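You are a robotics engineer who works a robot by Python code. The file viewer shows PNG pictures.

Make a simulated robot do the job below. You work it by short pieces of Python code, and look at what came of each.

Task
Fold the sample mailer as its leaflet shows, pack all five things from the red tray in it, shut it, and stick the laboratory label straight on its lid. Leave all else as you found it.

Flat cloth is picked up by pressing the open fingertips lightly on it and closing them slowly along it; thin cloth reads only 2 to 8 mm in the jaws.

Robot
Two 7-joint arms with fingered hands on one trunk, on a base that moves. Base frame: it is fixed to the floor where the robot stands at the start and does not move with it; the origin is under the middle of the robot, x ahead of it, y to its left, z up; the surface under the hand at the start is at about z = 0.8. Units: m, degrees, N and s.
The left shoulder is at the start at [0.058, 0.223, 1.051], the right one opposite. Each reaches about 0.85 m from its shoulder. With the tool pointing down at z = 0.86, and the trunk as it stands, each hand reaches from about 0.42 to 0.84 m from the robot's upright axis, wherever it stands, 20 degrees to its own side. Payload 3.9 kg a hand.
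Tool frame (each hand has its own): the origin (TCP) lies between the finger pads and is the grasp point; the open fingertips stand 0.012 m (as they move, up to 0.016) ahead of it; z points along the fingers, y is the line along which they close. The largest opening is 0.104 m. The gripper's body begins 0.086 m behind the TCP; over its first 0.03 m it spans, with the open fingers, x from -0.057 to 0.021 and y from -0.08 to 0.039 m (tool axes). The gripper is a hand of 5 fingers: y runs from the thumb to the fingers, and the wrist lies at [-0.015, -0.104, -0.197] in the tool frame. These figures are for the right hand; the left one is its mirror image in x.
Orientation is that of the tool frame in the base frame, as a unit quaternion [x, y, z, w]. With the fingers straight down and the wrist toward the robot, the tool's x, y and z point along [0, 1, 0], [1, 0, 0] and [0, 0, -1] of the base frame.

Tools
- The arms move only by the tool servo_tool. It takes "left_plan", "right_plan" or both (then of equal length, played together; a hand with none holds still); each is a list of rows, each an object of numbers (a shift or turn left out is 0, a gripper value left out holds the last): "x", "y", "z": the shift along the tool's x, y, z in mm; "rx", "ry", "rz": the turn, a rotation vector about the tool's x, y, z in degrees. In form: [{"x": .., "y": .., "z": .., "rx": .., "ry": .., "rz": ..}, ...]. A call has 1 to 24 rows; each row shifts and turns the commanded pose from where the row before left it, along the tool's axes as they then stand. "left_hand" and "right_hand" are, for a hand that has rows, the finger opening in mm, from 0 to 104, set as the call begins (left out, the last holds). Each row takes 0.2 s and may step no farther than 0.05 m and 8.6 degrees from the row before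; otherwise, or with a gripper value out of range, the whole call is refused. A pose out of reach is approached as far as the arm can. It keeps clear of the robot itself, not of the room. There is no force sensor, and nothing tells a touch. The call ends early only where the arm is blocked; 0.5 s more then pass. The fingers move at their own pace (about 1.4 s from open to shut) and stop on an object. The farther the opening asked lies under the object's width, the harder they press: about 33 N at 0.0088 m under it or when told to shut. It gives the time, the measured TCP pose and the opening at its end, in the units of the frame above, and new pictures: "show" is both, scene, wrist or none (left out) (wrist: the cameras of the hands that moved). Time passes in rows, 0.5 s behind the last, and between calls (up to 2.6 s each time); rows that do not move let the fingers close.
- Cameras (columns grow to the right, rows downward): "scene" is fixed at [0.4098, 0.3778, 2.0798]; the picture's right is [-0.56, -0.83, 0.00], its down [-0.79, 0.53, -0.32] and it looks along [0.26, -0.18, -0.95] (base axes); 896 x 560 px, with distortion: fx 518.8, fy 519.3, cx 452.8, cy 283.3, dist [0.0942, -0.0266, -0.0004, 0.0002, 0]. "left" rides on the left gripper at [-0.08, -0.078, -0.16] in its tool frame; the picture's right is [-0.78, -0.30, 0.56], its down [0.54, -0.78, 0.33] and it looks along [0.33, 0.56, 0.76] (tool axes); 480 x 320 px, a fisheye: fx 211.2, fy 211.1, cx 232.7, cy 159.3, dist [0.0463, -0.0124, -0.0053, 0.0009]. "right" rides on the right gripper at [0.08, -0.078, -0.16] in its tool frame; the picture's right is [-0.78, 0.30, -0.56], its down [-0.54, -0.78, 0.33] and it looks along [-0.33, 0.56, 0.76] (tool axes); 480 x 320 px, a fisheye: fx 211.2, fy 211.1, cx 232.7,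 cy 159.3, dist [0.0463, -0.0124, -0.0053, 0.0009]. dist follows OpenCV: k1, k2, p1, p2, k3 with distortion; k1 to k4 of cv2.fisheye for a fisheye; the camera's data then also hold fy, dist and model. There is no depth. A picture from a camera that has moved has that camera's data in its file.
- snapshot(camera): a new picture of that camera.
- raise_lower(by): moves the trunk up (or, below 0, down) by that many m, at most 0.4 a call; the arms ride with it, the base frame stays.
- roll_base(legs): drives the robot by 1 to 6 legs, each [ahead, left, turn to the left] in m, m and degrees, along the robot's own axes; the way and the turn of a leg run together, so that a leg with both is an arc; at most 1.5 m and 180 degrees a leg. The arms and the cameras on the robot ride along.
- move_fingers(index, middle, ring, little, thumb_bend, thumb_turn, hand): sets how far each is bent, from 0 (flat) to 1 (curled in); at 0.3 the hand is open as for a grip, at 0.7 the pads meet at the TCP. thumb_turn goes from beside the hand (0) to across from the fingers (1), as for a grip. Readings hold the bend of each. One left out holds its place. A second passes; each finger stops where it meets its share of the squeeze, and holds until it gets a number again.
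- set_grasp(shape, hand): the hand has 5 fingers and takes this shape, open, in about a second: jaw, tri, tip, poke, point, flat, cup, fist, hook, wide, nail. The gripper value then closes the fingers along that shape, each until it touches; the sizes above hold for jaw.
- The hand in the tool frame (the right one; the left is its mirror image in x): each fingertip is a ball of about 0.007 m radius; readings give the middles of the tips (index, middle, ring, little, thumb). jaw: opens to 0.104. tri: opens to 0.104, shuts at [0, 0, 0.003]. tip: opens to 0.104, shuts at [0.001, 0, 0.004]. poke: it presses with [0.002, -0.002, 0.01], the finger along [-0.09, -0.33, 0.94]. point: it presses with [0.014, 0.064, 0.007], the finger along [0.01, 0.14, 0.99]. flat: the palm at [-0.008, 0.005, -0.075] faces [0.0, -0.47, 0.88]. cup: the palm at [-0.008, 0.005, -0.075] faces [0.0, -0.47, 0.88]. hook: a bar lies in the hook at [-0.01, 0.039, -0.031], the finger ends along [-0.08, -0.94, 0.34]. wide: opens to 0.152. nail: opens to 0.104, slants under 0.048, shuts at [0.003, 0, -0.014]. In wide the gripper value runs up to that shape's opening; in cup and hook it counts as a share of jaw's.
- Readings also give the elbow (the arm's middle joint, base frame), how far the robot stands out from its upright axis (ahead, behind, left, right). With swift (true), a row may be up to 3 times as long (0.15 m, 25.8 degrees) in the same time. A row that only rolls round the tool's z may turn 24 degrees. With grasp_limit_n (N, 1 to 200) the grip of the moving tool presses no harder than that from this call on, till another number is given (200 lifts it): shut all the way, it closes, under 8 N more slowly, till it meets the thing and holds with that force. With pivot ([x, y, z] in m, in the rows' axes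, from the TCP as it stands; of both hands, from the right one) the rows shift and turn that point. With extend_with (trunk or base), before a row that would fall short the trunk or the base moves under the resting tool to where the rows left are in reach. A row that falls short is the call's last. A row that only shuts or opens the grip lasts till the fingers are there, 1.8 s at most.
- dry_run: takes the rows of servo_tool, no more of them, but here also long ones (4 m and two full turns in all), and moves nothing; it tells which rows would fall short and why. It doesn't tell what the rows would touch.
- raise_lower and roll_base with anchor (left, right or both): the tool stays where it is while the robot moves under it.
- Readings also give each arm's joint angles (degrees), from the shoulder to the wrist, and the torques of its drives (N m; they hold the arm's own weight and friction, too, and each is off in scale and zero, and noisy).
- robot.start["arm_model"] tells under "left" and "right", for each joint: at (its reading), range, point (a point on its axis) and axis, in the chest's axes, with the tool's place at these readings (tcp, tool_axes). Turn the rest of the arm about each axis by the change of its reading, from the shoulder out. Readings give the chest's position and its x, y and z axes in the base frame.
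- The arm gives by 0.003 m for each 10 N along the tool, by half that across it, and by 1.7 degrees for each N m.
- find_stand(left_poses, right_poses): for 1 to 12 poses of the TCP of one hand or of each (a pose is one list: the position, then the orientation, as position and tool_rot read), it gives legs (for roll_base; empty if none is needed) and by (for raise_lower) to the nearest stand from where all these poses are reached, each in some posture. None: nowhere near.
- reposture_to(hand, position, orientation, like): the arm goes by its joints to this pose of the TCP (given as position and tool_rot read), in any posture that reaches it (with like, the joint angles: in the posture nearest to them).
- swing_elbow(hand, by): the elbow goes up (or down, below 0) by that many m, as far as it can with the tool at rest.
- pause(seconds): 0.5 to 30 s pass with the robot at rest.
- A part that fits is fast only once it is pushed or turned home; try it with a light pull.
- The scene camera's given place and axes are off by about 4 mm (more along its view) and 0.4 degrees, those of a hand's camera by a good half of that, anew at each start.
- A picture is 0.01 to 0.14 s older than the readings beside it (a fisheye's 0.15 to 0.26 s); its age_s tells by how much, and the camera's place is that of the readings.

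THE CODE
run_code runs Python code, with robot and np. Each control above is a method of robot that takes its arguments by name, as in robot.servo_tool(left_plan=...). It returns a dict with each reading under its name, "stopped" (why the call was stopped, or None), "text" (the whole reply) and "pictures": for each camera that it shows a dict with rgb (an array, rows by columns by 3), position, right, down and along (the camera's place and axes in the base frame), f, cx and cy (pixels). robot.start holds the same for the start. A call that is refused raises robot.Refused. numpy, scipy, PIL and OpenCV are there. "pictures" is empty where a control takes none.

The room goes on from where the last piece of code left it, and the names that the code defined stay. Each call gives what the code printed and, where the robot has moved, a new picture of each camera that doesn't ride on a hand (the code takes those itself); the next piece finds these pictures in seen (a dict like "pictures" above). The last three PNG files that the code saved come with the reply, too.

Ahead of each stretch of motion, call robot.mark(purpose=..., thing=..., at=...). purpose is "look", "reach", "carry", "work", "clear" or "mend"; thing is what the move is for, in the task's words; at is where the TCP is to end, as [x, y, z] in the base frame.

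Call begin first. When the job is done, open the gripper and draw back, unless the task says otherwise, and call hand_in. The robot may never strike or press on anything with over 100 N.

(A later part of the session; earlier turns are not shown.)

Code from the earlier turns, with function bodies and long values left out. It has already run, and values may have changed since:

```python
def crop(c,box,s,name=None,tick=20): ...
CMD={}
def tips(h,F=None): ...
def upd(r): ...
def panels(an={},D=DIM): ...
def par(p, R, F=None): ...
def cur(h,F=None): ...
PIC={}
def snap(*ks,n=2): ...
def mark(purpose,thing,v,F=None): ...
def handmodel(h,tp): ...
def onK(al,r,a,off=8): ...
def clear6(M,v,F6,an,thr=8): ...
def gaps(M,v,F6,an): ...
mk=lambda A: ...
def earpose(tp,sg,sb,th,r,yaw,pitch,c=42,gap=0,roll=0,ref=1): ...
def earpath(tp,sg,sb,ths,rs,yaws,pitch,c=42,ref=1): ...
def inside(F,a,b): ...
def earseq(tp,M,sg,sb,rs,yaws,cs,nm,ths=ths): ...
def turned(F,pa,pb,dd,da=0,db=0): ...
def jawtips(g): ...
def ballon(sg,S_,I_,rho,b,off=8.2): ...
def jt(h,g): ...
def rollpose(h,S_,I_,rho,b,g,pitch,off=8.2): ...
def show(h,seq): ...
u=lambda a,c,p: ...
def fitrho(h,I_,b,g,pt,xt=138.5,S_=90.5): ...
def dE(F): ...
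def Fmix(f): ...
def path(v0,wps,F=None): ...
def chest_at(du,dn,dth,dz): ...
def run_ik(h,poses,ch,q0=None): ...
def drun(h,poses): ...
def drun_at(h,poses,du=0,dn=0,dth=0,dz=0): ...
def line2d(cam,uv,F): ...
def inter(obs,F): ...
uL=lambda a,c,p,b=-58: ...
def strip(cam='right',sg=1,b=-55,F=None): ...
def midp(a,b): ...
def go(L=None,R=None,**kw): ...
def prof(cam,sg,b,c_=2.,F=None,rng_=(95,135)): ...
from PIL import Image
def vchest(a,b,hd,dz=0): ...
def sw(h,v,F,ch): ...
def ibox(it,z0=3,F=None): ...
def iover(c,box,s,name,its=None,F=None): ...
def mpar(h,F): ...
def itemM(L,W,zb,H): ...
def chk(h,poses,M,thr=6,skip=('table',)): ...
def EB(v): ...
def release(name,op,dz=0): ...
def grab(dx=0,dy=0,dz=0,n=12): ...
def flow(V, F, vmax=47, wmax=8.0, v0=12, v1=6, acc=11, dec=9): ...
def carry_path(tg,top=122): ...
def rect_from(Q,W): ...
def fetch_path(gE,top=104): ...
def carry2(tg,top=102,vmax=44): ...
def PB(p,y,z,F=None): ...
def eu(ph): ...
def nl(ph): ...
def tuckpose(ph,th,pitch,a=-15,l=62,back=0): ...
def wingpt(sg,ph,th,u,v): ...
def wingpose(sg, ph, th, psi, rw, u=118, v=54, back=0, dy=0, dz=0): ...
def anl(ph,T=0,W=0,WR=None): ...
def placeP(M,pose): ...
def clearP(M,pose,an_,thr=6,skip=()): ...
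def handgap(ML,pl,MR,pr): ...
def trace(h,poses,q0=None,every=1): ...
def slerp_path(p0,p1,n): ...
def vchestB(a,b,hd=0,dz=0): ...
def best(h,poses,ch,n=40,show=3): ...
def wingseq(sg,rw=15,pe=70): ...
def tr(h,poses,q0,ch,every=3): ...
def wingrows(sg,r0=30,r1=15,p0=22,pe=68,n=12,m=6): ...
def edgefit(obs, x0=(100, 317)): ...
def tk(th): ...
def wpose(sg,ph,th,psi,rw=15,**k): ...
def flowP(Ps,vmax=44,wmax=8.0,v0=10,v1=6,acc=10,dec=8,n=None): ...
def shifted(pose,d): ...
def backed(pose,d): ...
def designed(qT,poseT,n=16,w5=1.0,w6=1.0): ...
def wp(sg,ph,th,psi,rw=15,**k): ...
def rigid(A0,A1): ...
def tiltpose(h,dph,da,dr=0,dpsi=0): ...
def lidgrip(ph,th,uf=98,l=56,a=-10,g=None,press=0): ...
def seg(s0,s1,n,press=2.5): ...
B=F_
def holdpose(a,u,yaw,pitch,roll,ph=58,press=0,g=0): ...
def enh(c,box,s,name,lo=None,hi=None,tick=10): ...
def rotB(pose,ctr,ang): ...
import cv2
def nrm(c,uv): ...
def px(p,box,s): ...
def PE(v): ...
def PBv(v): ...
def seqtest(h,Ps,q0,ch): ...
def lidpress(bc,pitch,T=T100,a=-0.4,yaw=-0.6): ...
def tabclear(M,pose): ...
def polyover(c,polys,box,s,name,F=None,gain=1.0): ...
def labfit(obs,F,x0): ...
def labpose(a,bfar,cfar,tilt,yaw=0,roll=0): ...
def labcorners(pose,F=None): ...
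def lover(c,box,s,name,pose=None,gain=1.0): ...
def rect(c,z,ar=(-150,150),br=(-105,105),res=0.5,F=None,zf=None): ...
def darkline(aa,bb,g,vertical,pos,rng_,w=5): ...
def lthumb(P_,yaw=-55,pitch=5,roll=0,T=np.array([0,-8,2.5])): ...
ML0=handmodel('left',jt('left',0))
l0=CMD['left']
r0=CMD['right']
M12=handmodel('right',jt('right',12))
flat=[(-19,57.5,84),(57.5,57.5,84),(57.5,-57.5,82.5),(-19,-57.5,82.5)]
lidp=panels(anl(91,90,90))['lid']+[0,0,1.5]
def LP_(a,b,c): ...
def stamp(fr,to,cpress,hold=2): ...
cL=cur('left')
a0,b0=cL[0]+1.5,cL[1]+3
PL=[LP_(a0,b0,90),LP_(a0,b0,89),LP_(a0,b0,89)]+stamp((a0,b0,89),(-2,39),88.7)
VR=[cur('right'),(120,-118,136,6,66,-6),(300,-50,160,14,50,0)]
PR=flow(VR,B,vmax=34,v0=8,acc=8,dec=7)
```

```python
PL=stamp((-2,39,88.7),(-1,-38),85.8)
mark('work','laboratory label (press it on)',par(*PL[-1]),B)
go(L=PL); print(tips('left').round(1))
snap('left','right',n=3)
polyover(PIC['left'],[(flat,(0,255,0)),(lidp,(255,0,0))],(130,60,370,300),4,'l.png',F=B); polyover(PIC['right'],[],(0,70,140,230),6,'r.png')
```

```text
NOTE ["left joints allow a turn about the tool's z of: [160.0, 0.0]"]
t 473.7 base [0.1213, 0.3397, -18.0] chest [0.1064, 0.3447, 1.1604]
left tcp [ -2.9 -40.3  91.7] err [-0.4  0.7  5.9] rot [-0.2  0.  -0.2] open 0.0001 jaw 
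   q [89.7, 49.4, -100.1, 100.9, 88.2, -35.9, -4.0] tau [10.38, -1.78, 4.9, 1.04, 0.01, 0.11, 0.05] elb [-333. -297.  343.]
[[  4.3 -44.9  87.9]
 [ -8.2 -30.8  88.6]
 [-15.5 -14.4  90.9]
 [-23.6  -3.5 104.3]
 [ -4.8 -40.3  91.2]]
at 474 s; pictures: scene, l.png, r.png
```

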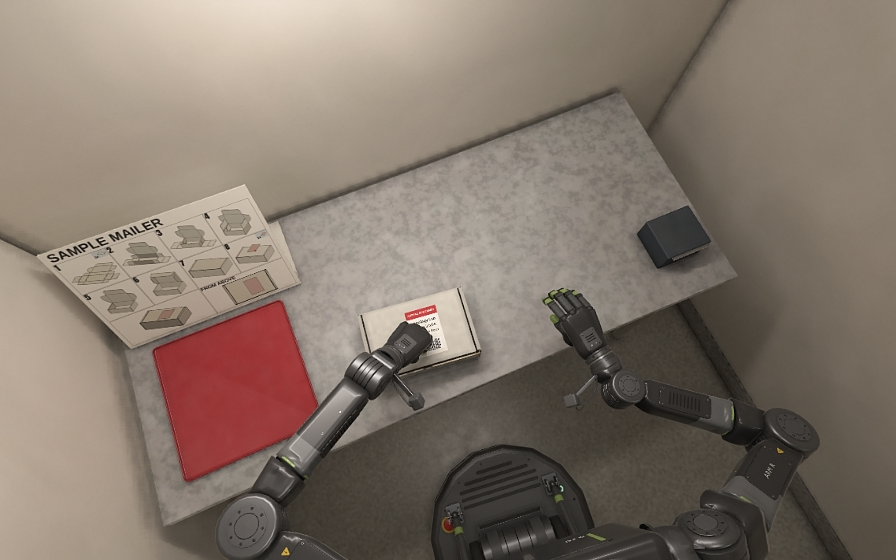

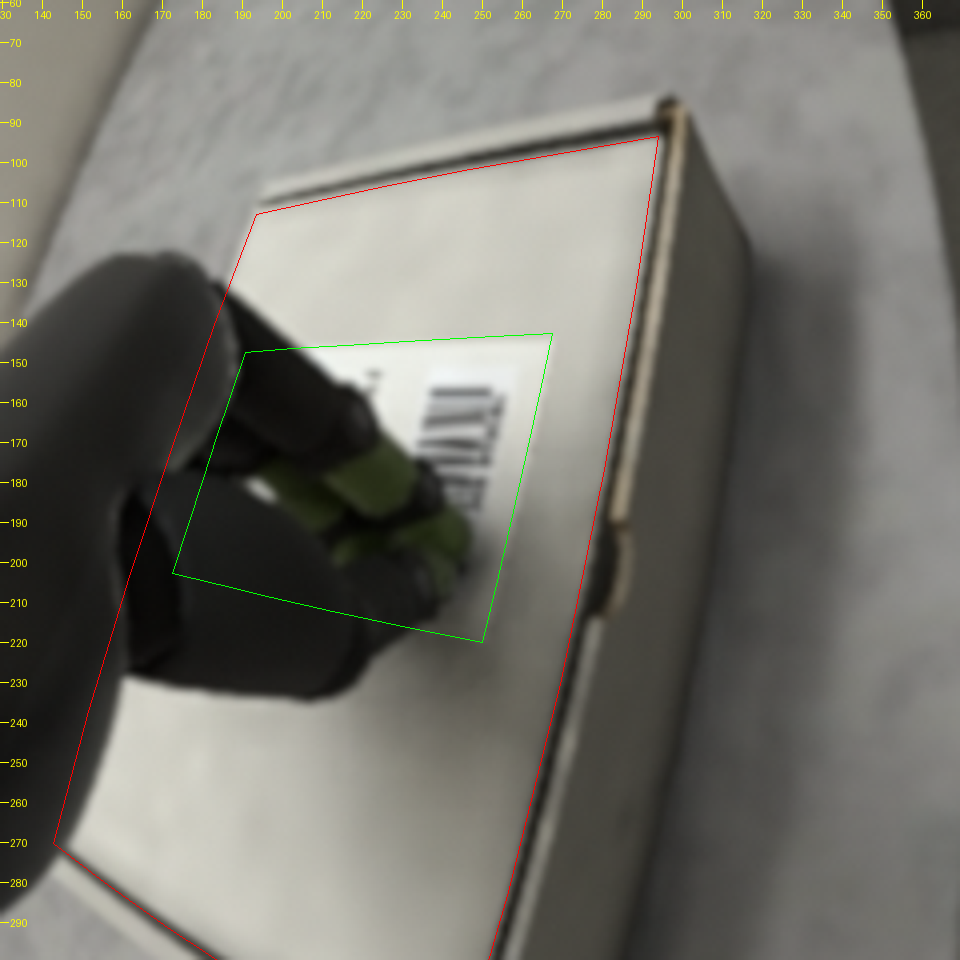

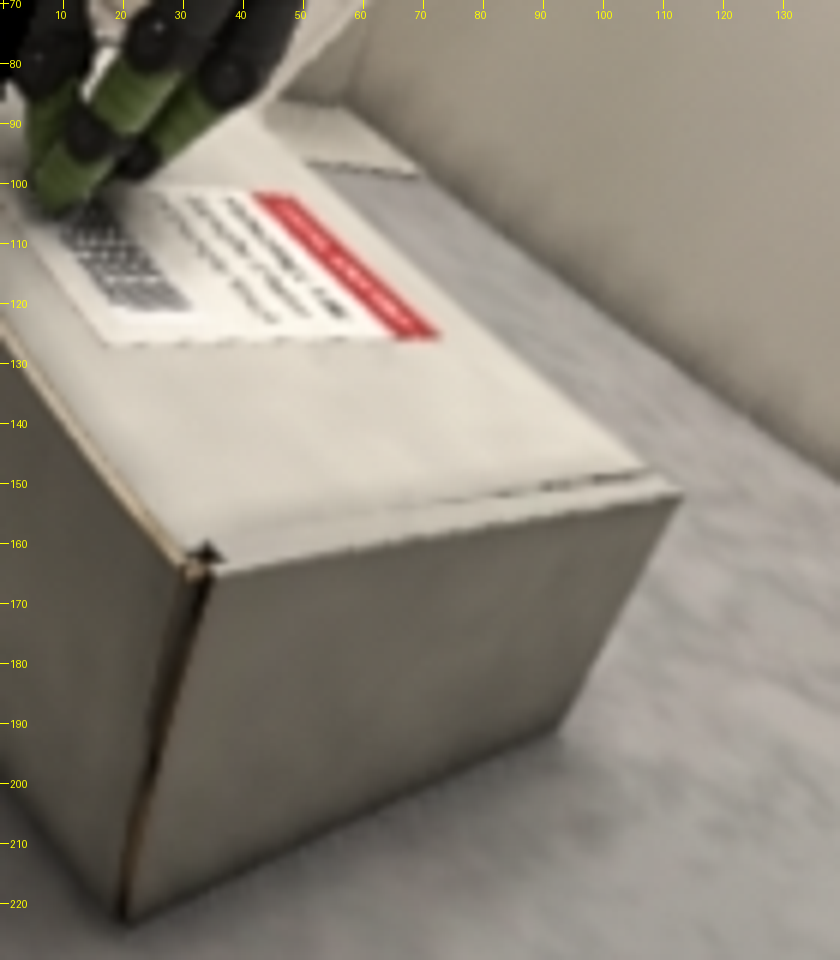

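```python
PL=stamp((-1,-38,85.8),(39,-38),85.8)+stamp((39,-38,85.8),(40,33),88.0)
mark('work','laboratory label (press it on)',par(*PL[-1]),B)
go(L=PL); print(tips('left').round(1))
PL=stamp((40,33,88),(17,2),86.0,hold=3)
mark('work','laboratory label (press it on)',par(*PL[-1]),B)
go(L=PL); print(tips('left').round(1))
snap('left','right',n=4); RC0=PIC['right']; LC0=PIC['left']
polyover(PIC['left'],[(flat,(0,255,0)),(lidp,(255,0,0))],(150,60,390,300),4,'l.png',F=B); polyover(PIC['right'],[],(0,70,140,230),6,'r.png')
```

```text
NOTE ["left joints allow a turn about the tool's z of: [70.0, -10.0]"]
t 476.8 base [0.1213, 0.3397, -18.0] chest [0.1062, 0.3445, 1.1605]
left tcp [39.  30.1 92.8] err [0.5 0.1 4.8] rot [-0.1  0.  -0.1] open 0.0001 jaw 
   q [88.8, 35.5, -97.6, 81.4, 97.3, -38.0, -13.5] tau [12.73, -1.57, 4.96, 1.23, -0.14, 0.27, 0.12] elb [-270. -247.  336.]
[[ 46.2  25.5  89. ]
 [ 33.6  39.6  89.7]
 [ 26.4  56.   92. ]
 [ 18.4  67.  105.4]
 [ 37.1  30.1  92.3]]
NOTE ["left joints allow a turn about the tool's z of: [140.0, 0.0]"]
t 478.5 base [0.1213, 0.3397, -18.0] chest [0.1061, 0.3448, 1.1605]
left tcp [15.8 -1.5 92.1] err [ 0.3 -0.5  6.1] rot [-0.4  0.1 -0.2] open 0.0001 jaw 
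   q [88.7, 42.4, -98.1, 90.6, 93.2, -37.1, -9.6] tau [10.54, -1.58, 3.96, 1.57, 0.03, -0.14, 0.07] elb [-306. -267.  337.]
[[ 23.   -6.1  88.3]
 [ 10.5   8.   89. ]
 [  3.2  24.3  91.4]
 [ -4.8  35.3 104.7]
 [ 13.9  -1.5  91.6]]
at 479 s; pictures: scene, l.png, r.png
```

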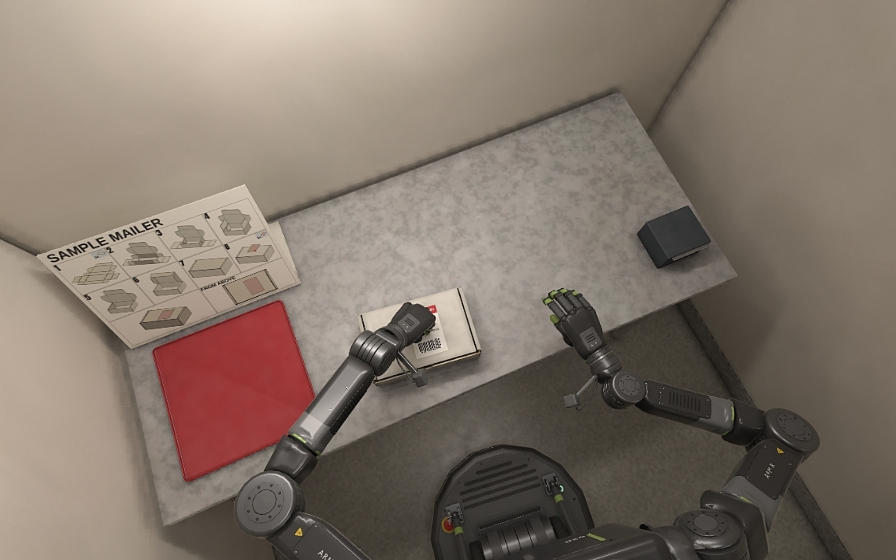

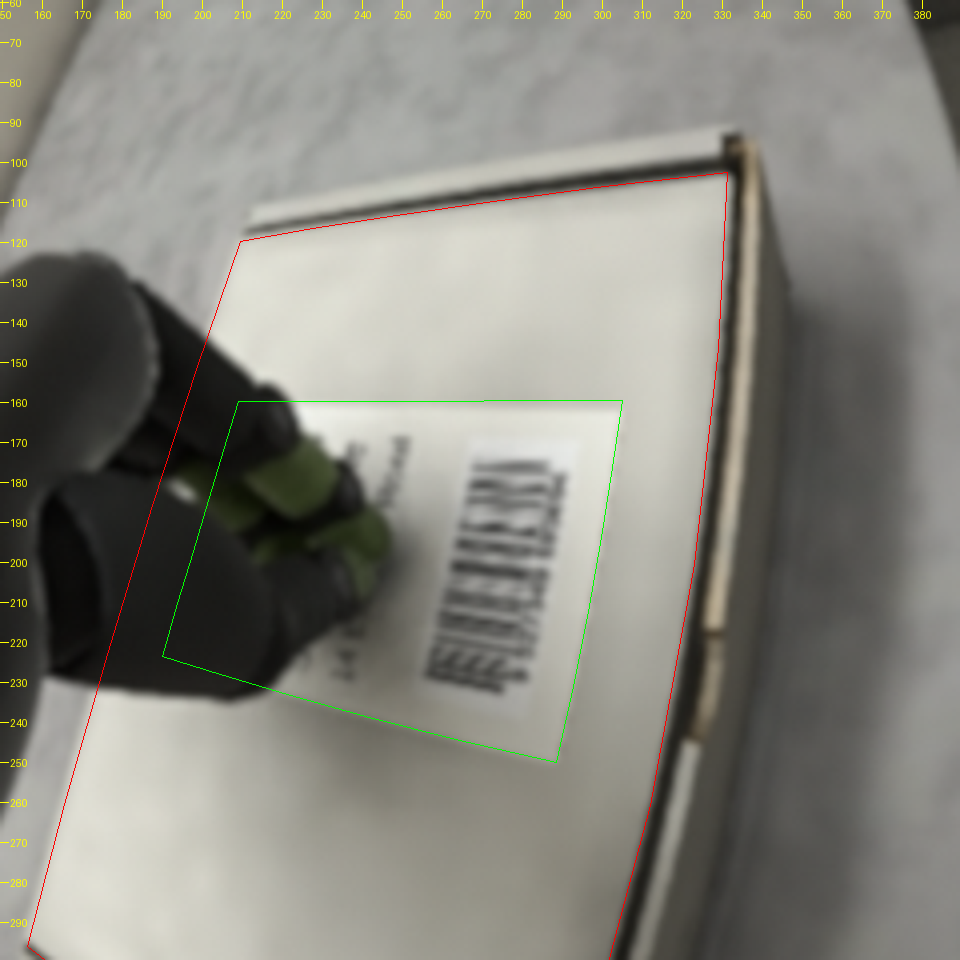

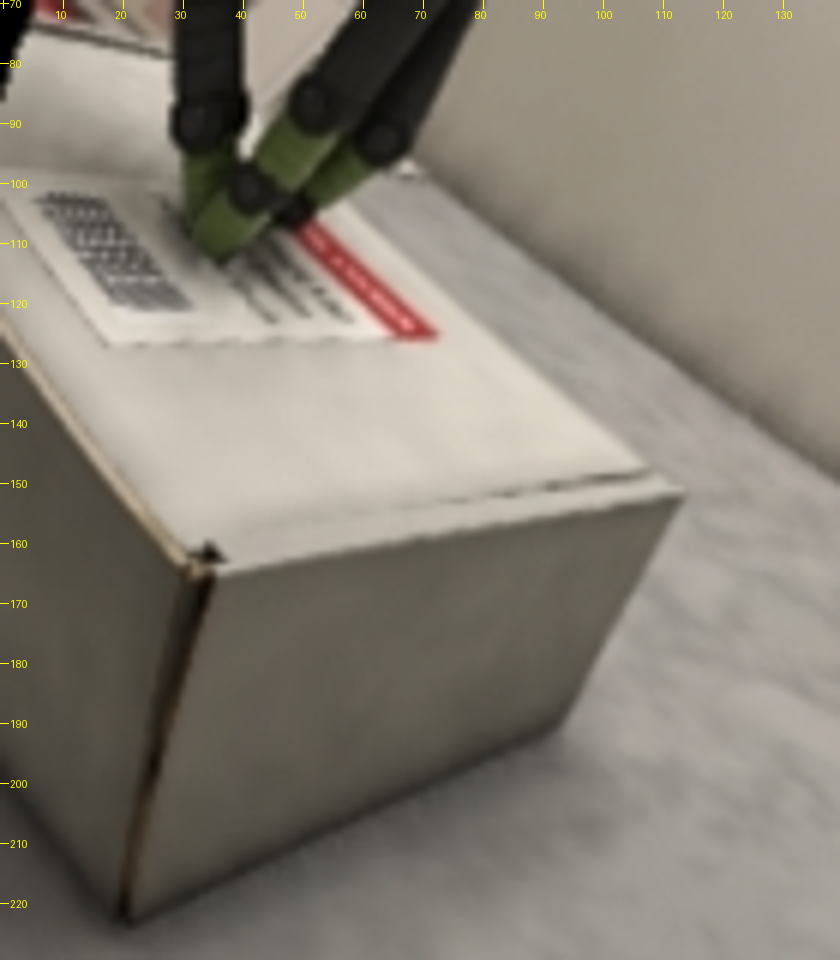

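```python
PL=[LP_(17,2,89),LP_(17,1,90),LP_(17,-3,90),LP_(17,-8,89.9),LP_(17,-12,89.8)]
mark('work','laboratory label (smooth it down)',par(*PL[-1]),B)
go(L=PL); print(tips('left').round(1))
snap('left','right',n=4); RC1=PIC['right']
a=crop(RC0,(0,80,125,180),6,tick=10); b=crop(RC1,(0,80,125,180),6,tick=10)
im=Image.new('RGB',(a.width*2,a.height)); im.paste(a,(0,0)); im.paste(b,(a.width,0)); im.save('r.png')
polyover(PIC['left'],[(flat,(0,255,0)),(lidp,(255,0,0))],(150,60,390,300),4,'l.png',F=B)
```

```text
NOTE ["left joints allow a turn about the tool's z of: [150.0, -180.0]"]
t 479.9 base [0.1214, 0.3396, -18.0] chest [0.1073, 0.3442, 1.1583]
left tcp [ 15.  -14.8  93.5] err [-0.5  0.2  3.7] rot [-0.2  0.  -0.1] open 0.0001 jaw 
   q [90.6, 44.0, -100.3, 94.5, 91.4, -36.1, -6.1] tau [13.18, -0.9, 6.02, 1.98, 0.16, 0.21, 0.2] elb [-312. -275.  344.]
[[ 22.3 -19.4  89.7]
 [  9.7  -5.3  90.4]
 [  2.5  11.1  92.7]
 [ -5.5  22.1 106.1]
 [ 13.1 -14.8  93. ]]
at 480 s; pictures: scene, r.png, l.png
```

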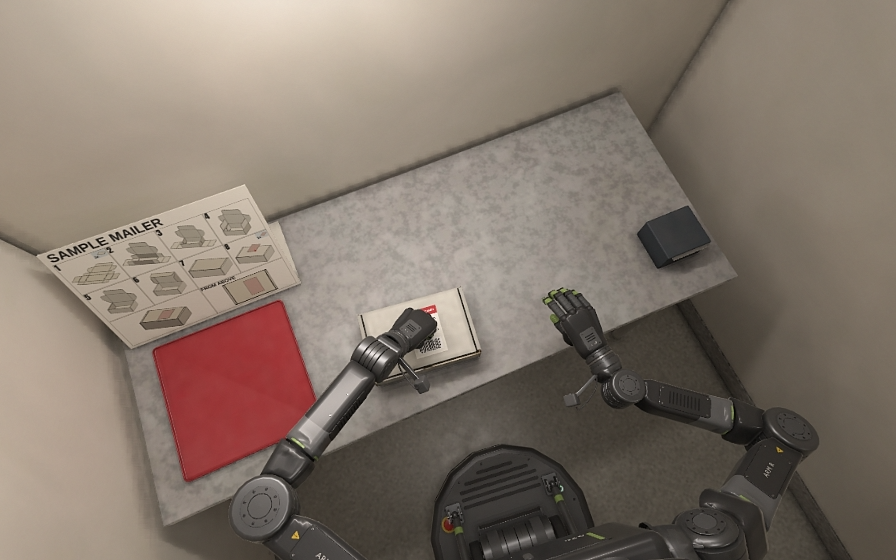

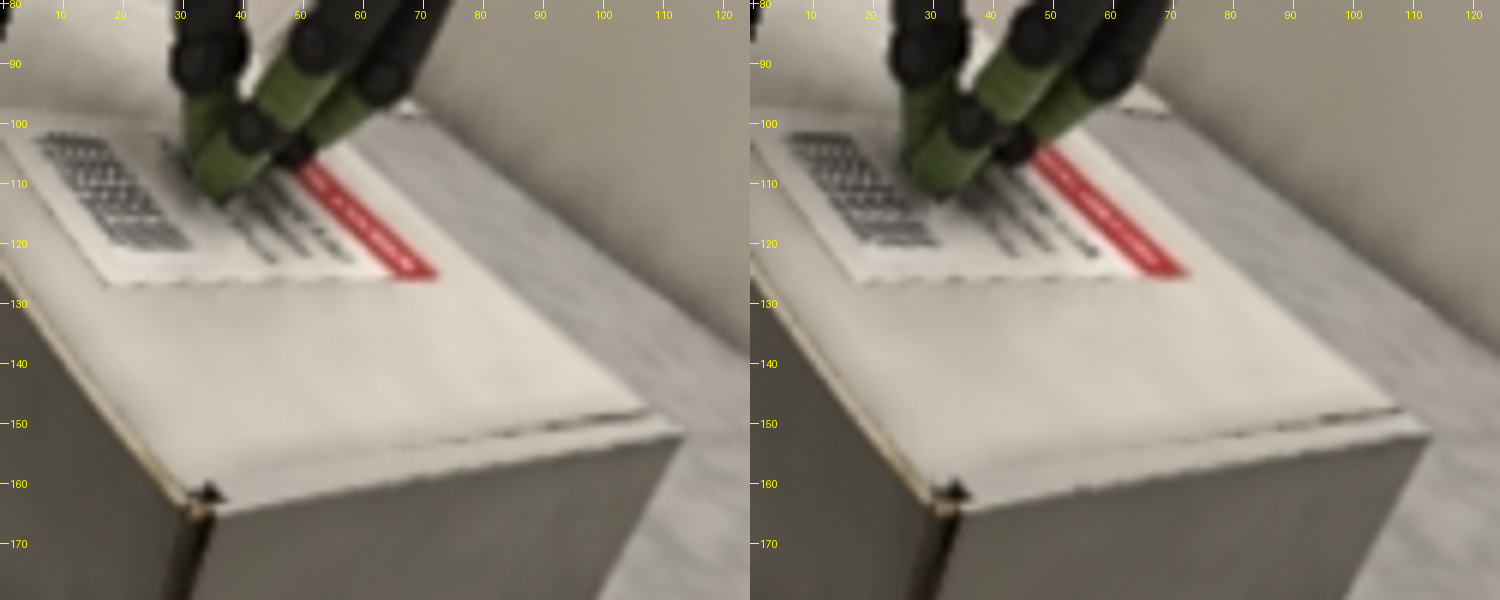

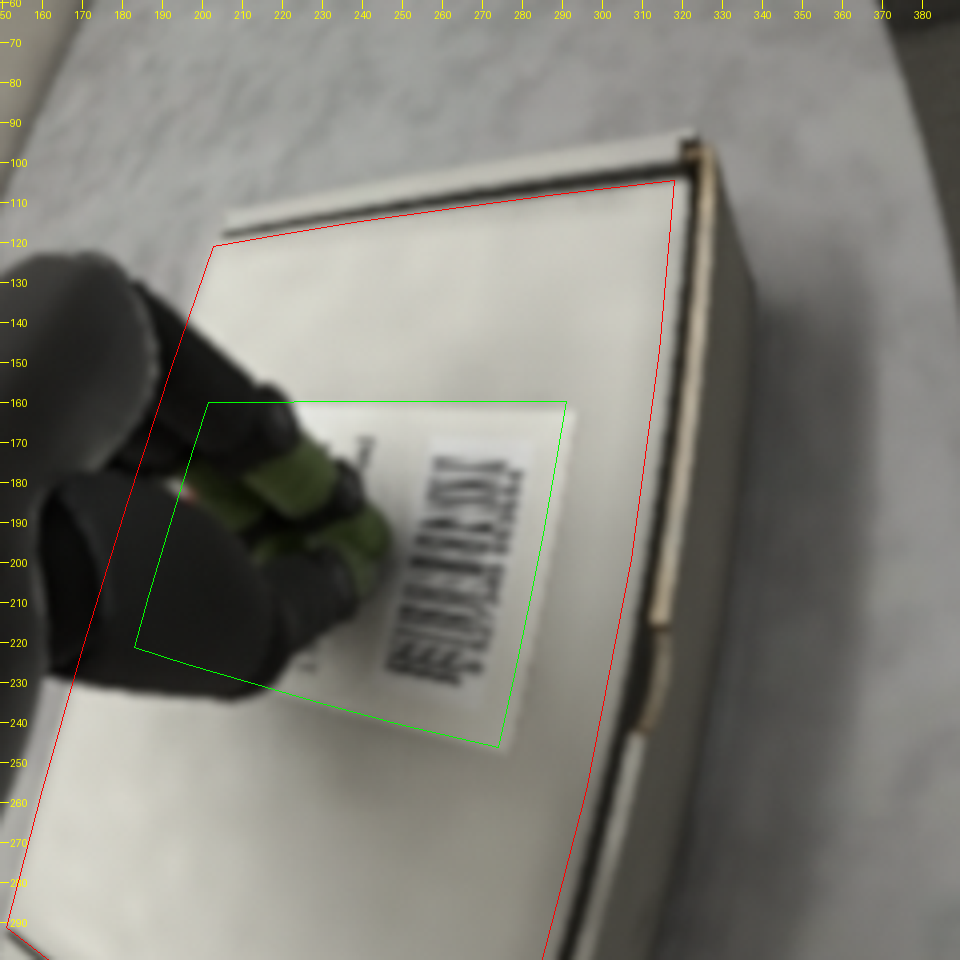

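```python
l0=CMD['left']; end=(-235,-60,215,-45,15,0)
mark('clear','sample mailer',end,B)
go(L=[shifted(l0,d) for d in [(0,0,6),(0,0,16),(-3,-1,30)]],quiet=True)
PL=flow([cur('left'),(-40,-25,165,-53,8,0),(-140,-45,200,-49,12,0),end],B,vmax=38,v0=14)
go(L=PL,lh=80)
r=robot.pause(seconds=3); upd(r)
snap('scene','left','right',n=4)
aa,bb,im=rect(PIC['scene'],82.5); g=im.mean(2)
print('left gap',darkline(aa,bb,g,True,-120.5,(-70,72)),'right gap',darkline(aa,bb,g,True,120,(-70,72)),'front gap',darkline(aa,bb,g,False,-82,(-105,106)))
# label edges
def edge(vertical,pos,rng_,gimg,w=5):
    P_=[]
    for t in np.arange(*rng_,4):
        if vertical: i=np.abs(bb-t)<2; m=np.abs(aa-pos)<w; pr=gimg[i][:,m].mean(0); x=aa[m]
        else: i=np.abs(aa-t)<2; m=np.abs(bb-pos)<w; pr=gimg[m][:,i].mean(1); x=bb[m]
        d=np.abs(np.diff(pr))**3; P_.append((t,(d*(x[1:]+x[:-1])/2).sum()/d.sum()))
    P_=np.array(P_); k,m=np.polyfit(P_[:,0],P_[:,1],1); return round(np.polyval([k,m],P_[:,0].mean()),1),round(np.degrees(np.arctan(k))*(-1 if vertical else 1),2)
print('label L',edge(True,-21,(-50,34),im[...,2],4),'R',edge(True,56,(-50,34),im[...,2],4),'far',edge(False,56,(-14,50),im[...,1],4),'near',edge(False,-59,(-14,50),im[...,2],4))
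Image.fromarray(im.astype(np.uint8)).resize((1200,840)).save('o.png')
crop(PIC['left'],(0,0,480,320),2,'l.png'); polyover(PIC['right'],[],(0,70,140,230),6,'r.png')
```

```text
NOTE ["left joints allow a turn about the tool's z of: [150.0, -180.0]"]
NOTE ["left joints allow a turn about the tool's z of: [140.0, -190.0]"]
t 484.8 base [0.1213, 0.3397, -18.0] chest [0.1055, 0.3449, 1.1627]
left tcp [-236.3  -60.8  215.5] err [-1.3 -0.8  0.5] rot [-0.   0.   0.1] open 0.079 jaw 
   q [89.9, 81.0, -83.1, 97.1, 119.6, -49.7, -38.9] tau [9.02, -0.94, 7.8, 1.45, 0.43, 0.64, 0.18] elb [-418. -453.  360.]
left gap (np.float64(-120.9), np.float64(-0.19)) right gap (np.float64(119.3), np.float64(-0.41)) front gap (np.float64(-82.1), np.float64(-0.34))
label L (np.float64(-20.9), np.float64(-0.16)) R (np.float64(55.1), np.float64(-0.21)) far (np.float64(55.4), np.float64(-0.12)) near (np.float64(-59.3), np.float64(-0.19))
at 488 s; pictures: scene, o.png, l.png, r.png
```

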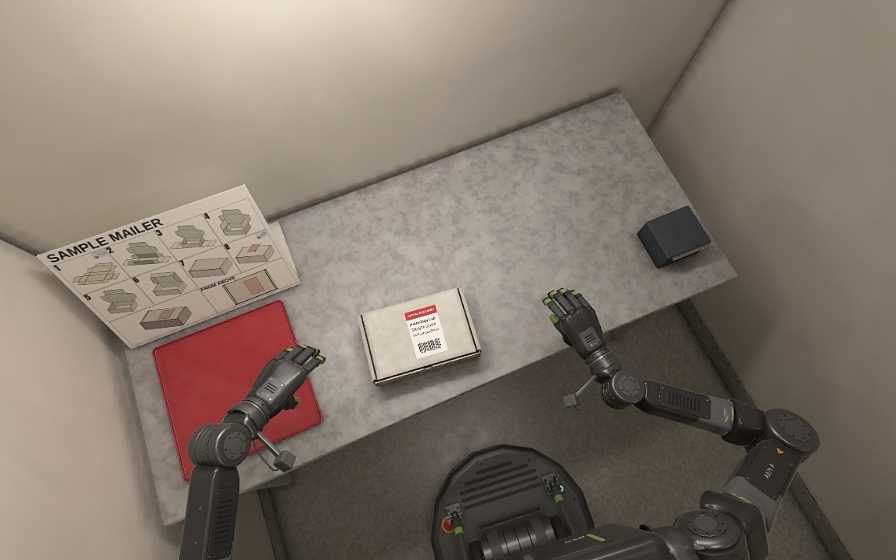

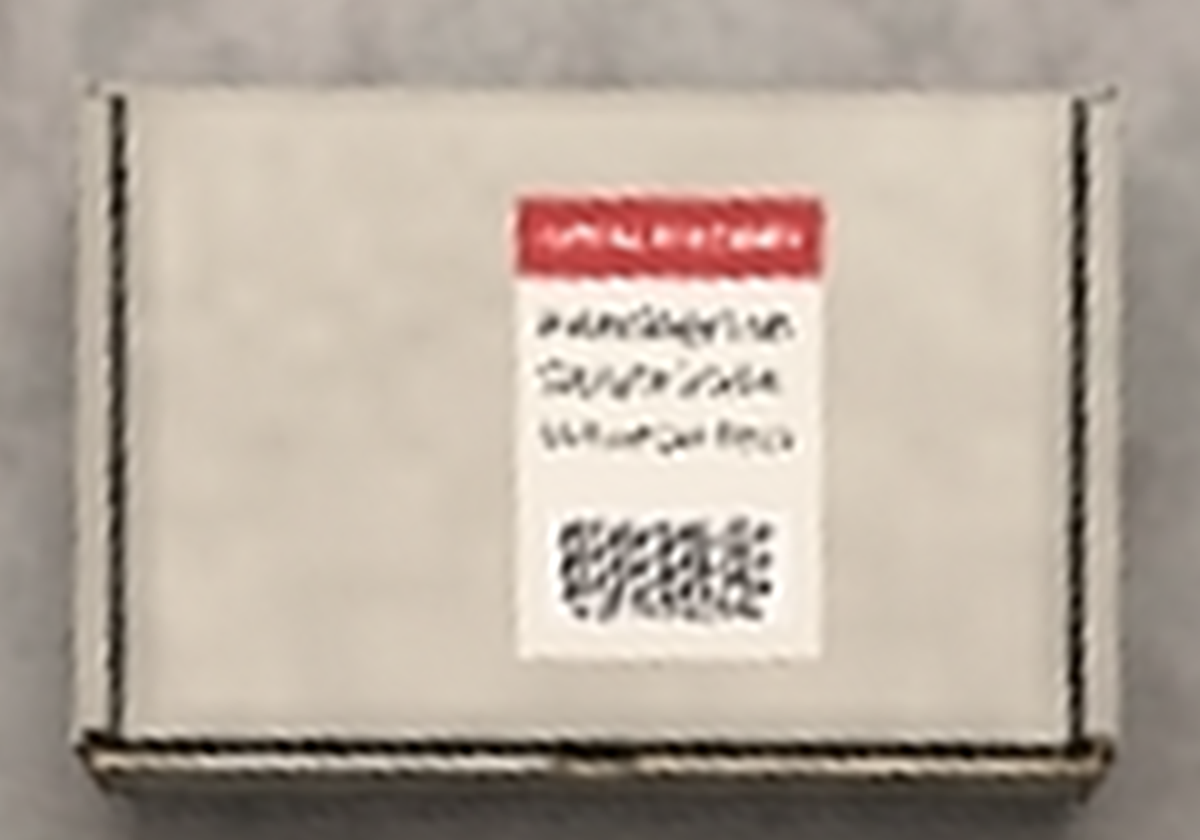

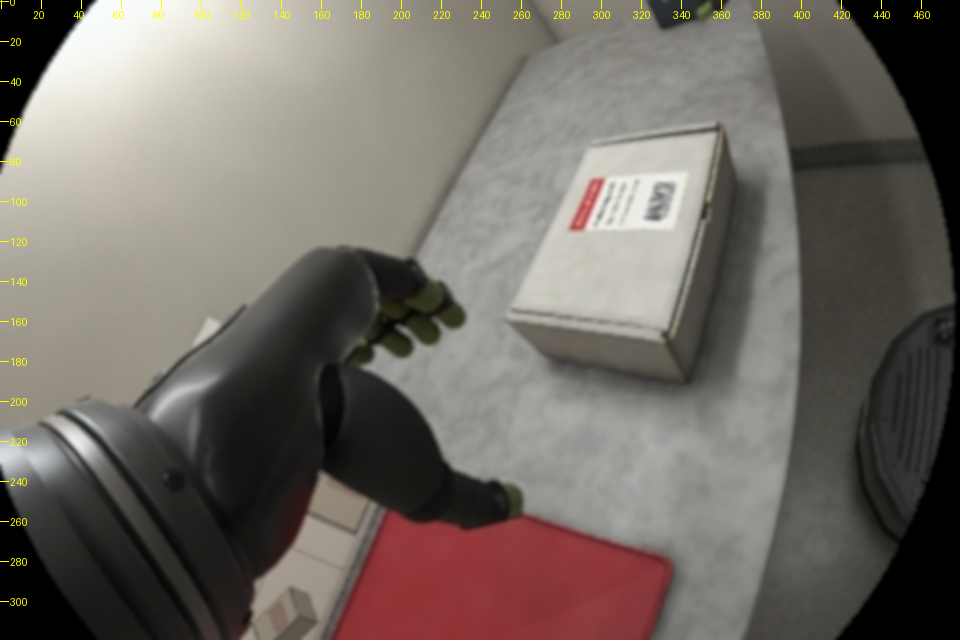

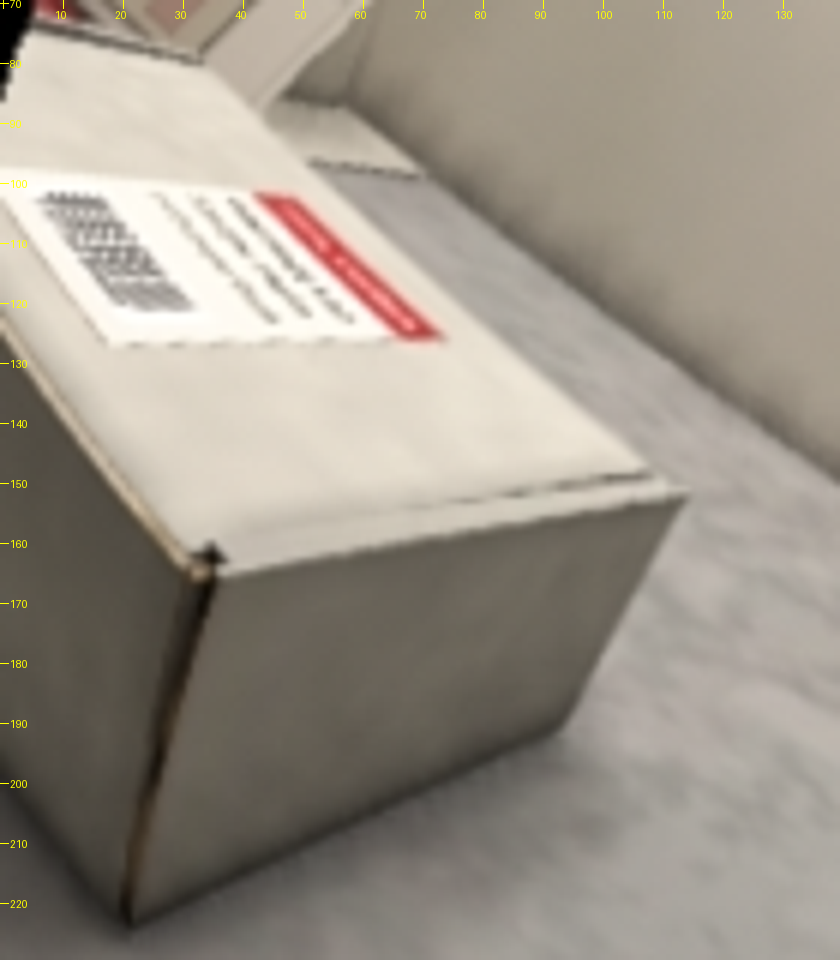

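```python
s0=robot.start['pictures']['scene']['rgb']; s1=PIC['scene']['rgb']
Image.fromarray(np.vstack([s0[60:540],s1[60:540]])).save('c.png')
def sh(box):
    a=cv2.cvtColor(s0[box[1]:box[3],box[0]:box[2]],cv2.COLOR_RGB2GRAY).astype(np.float32); b=cv2.cvtColor(s1[box[1]-8:box[3]+8,box[0]-8:box[2]+8],cv2.COLOR_RGB2GRAY).astype(np.float32)
    m=cv2.matchTemplate(b,a,cv2.TM_CCOEFF_NORMED); j=np.unravel_index(m.argmax(),m.shape); return (int(j[1]-8),int(j[0]-8)),round(float(m.max()),2)
print('leaflet',sh((60,220,200,300)),'tray corners',sh((145,342,165,362)),sh((272,296,294,312)),'dispenser',sh((630,215,657,272)))
```

```text
leaflet ((0, 0), 1.0) tray corners ((0, 0), 0.97) ((0, 0), 1.0) dispenser ((0, 0), 1.0)
at 488 s; pictures: c.png
```

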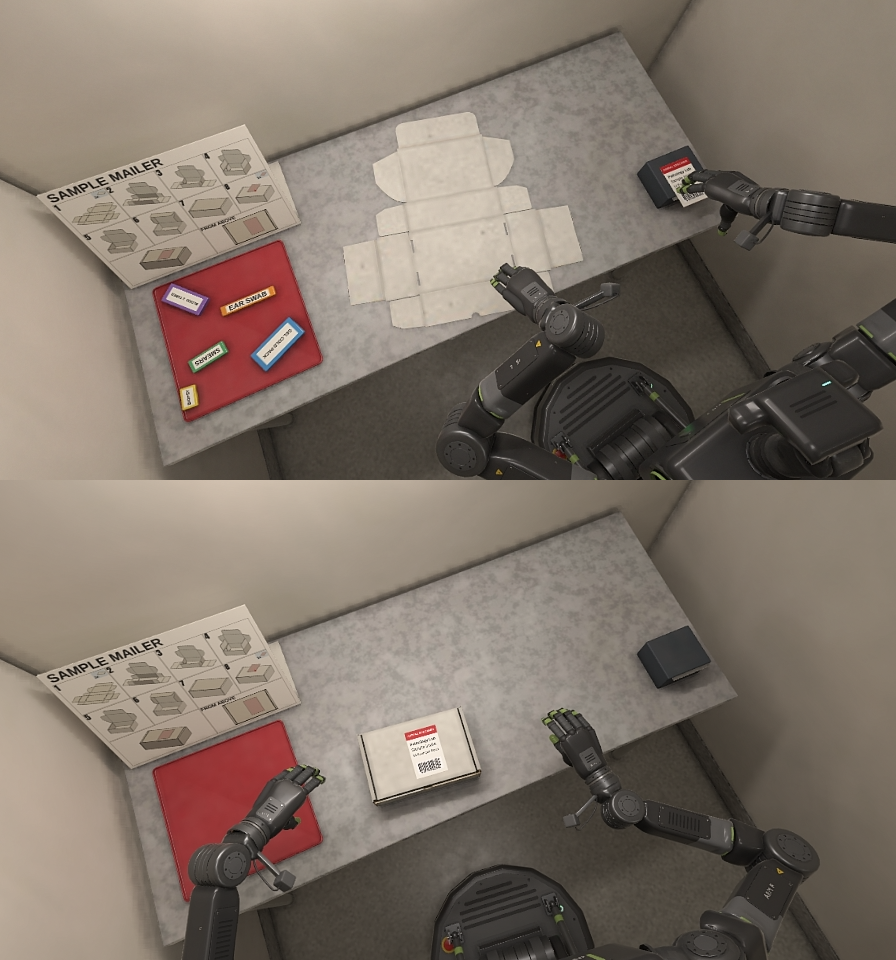

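Request:
hand_in()

```text
Handed in.
```

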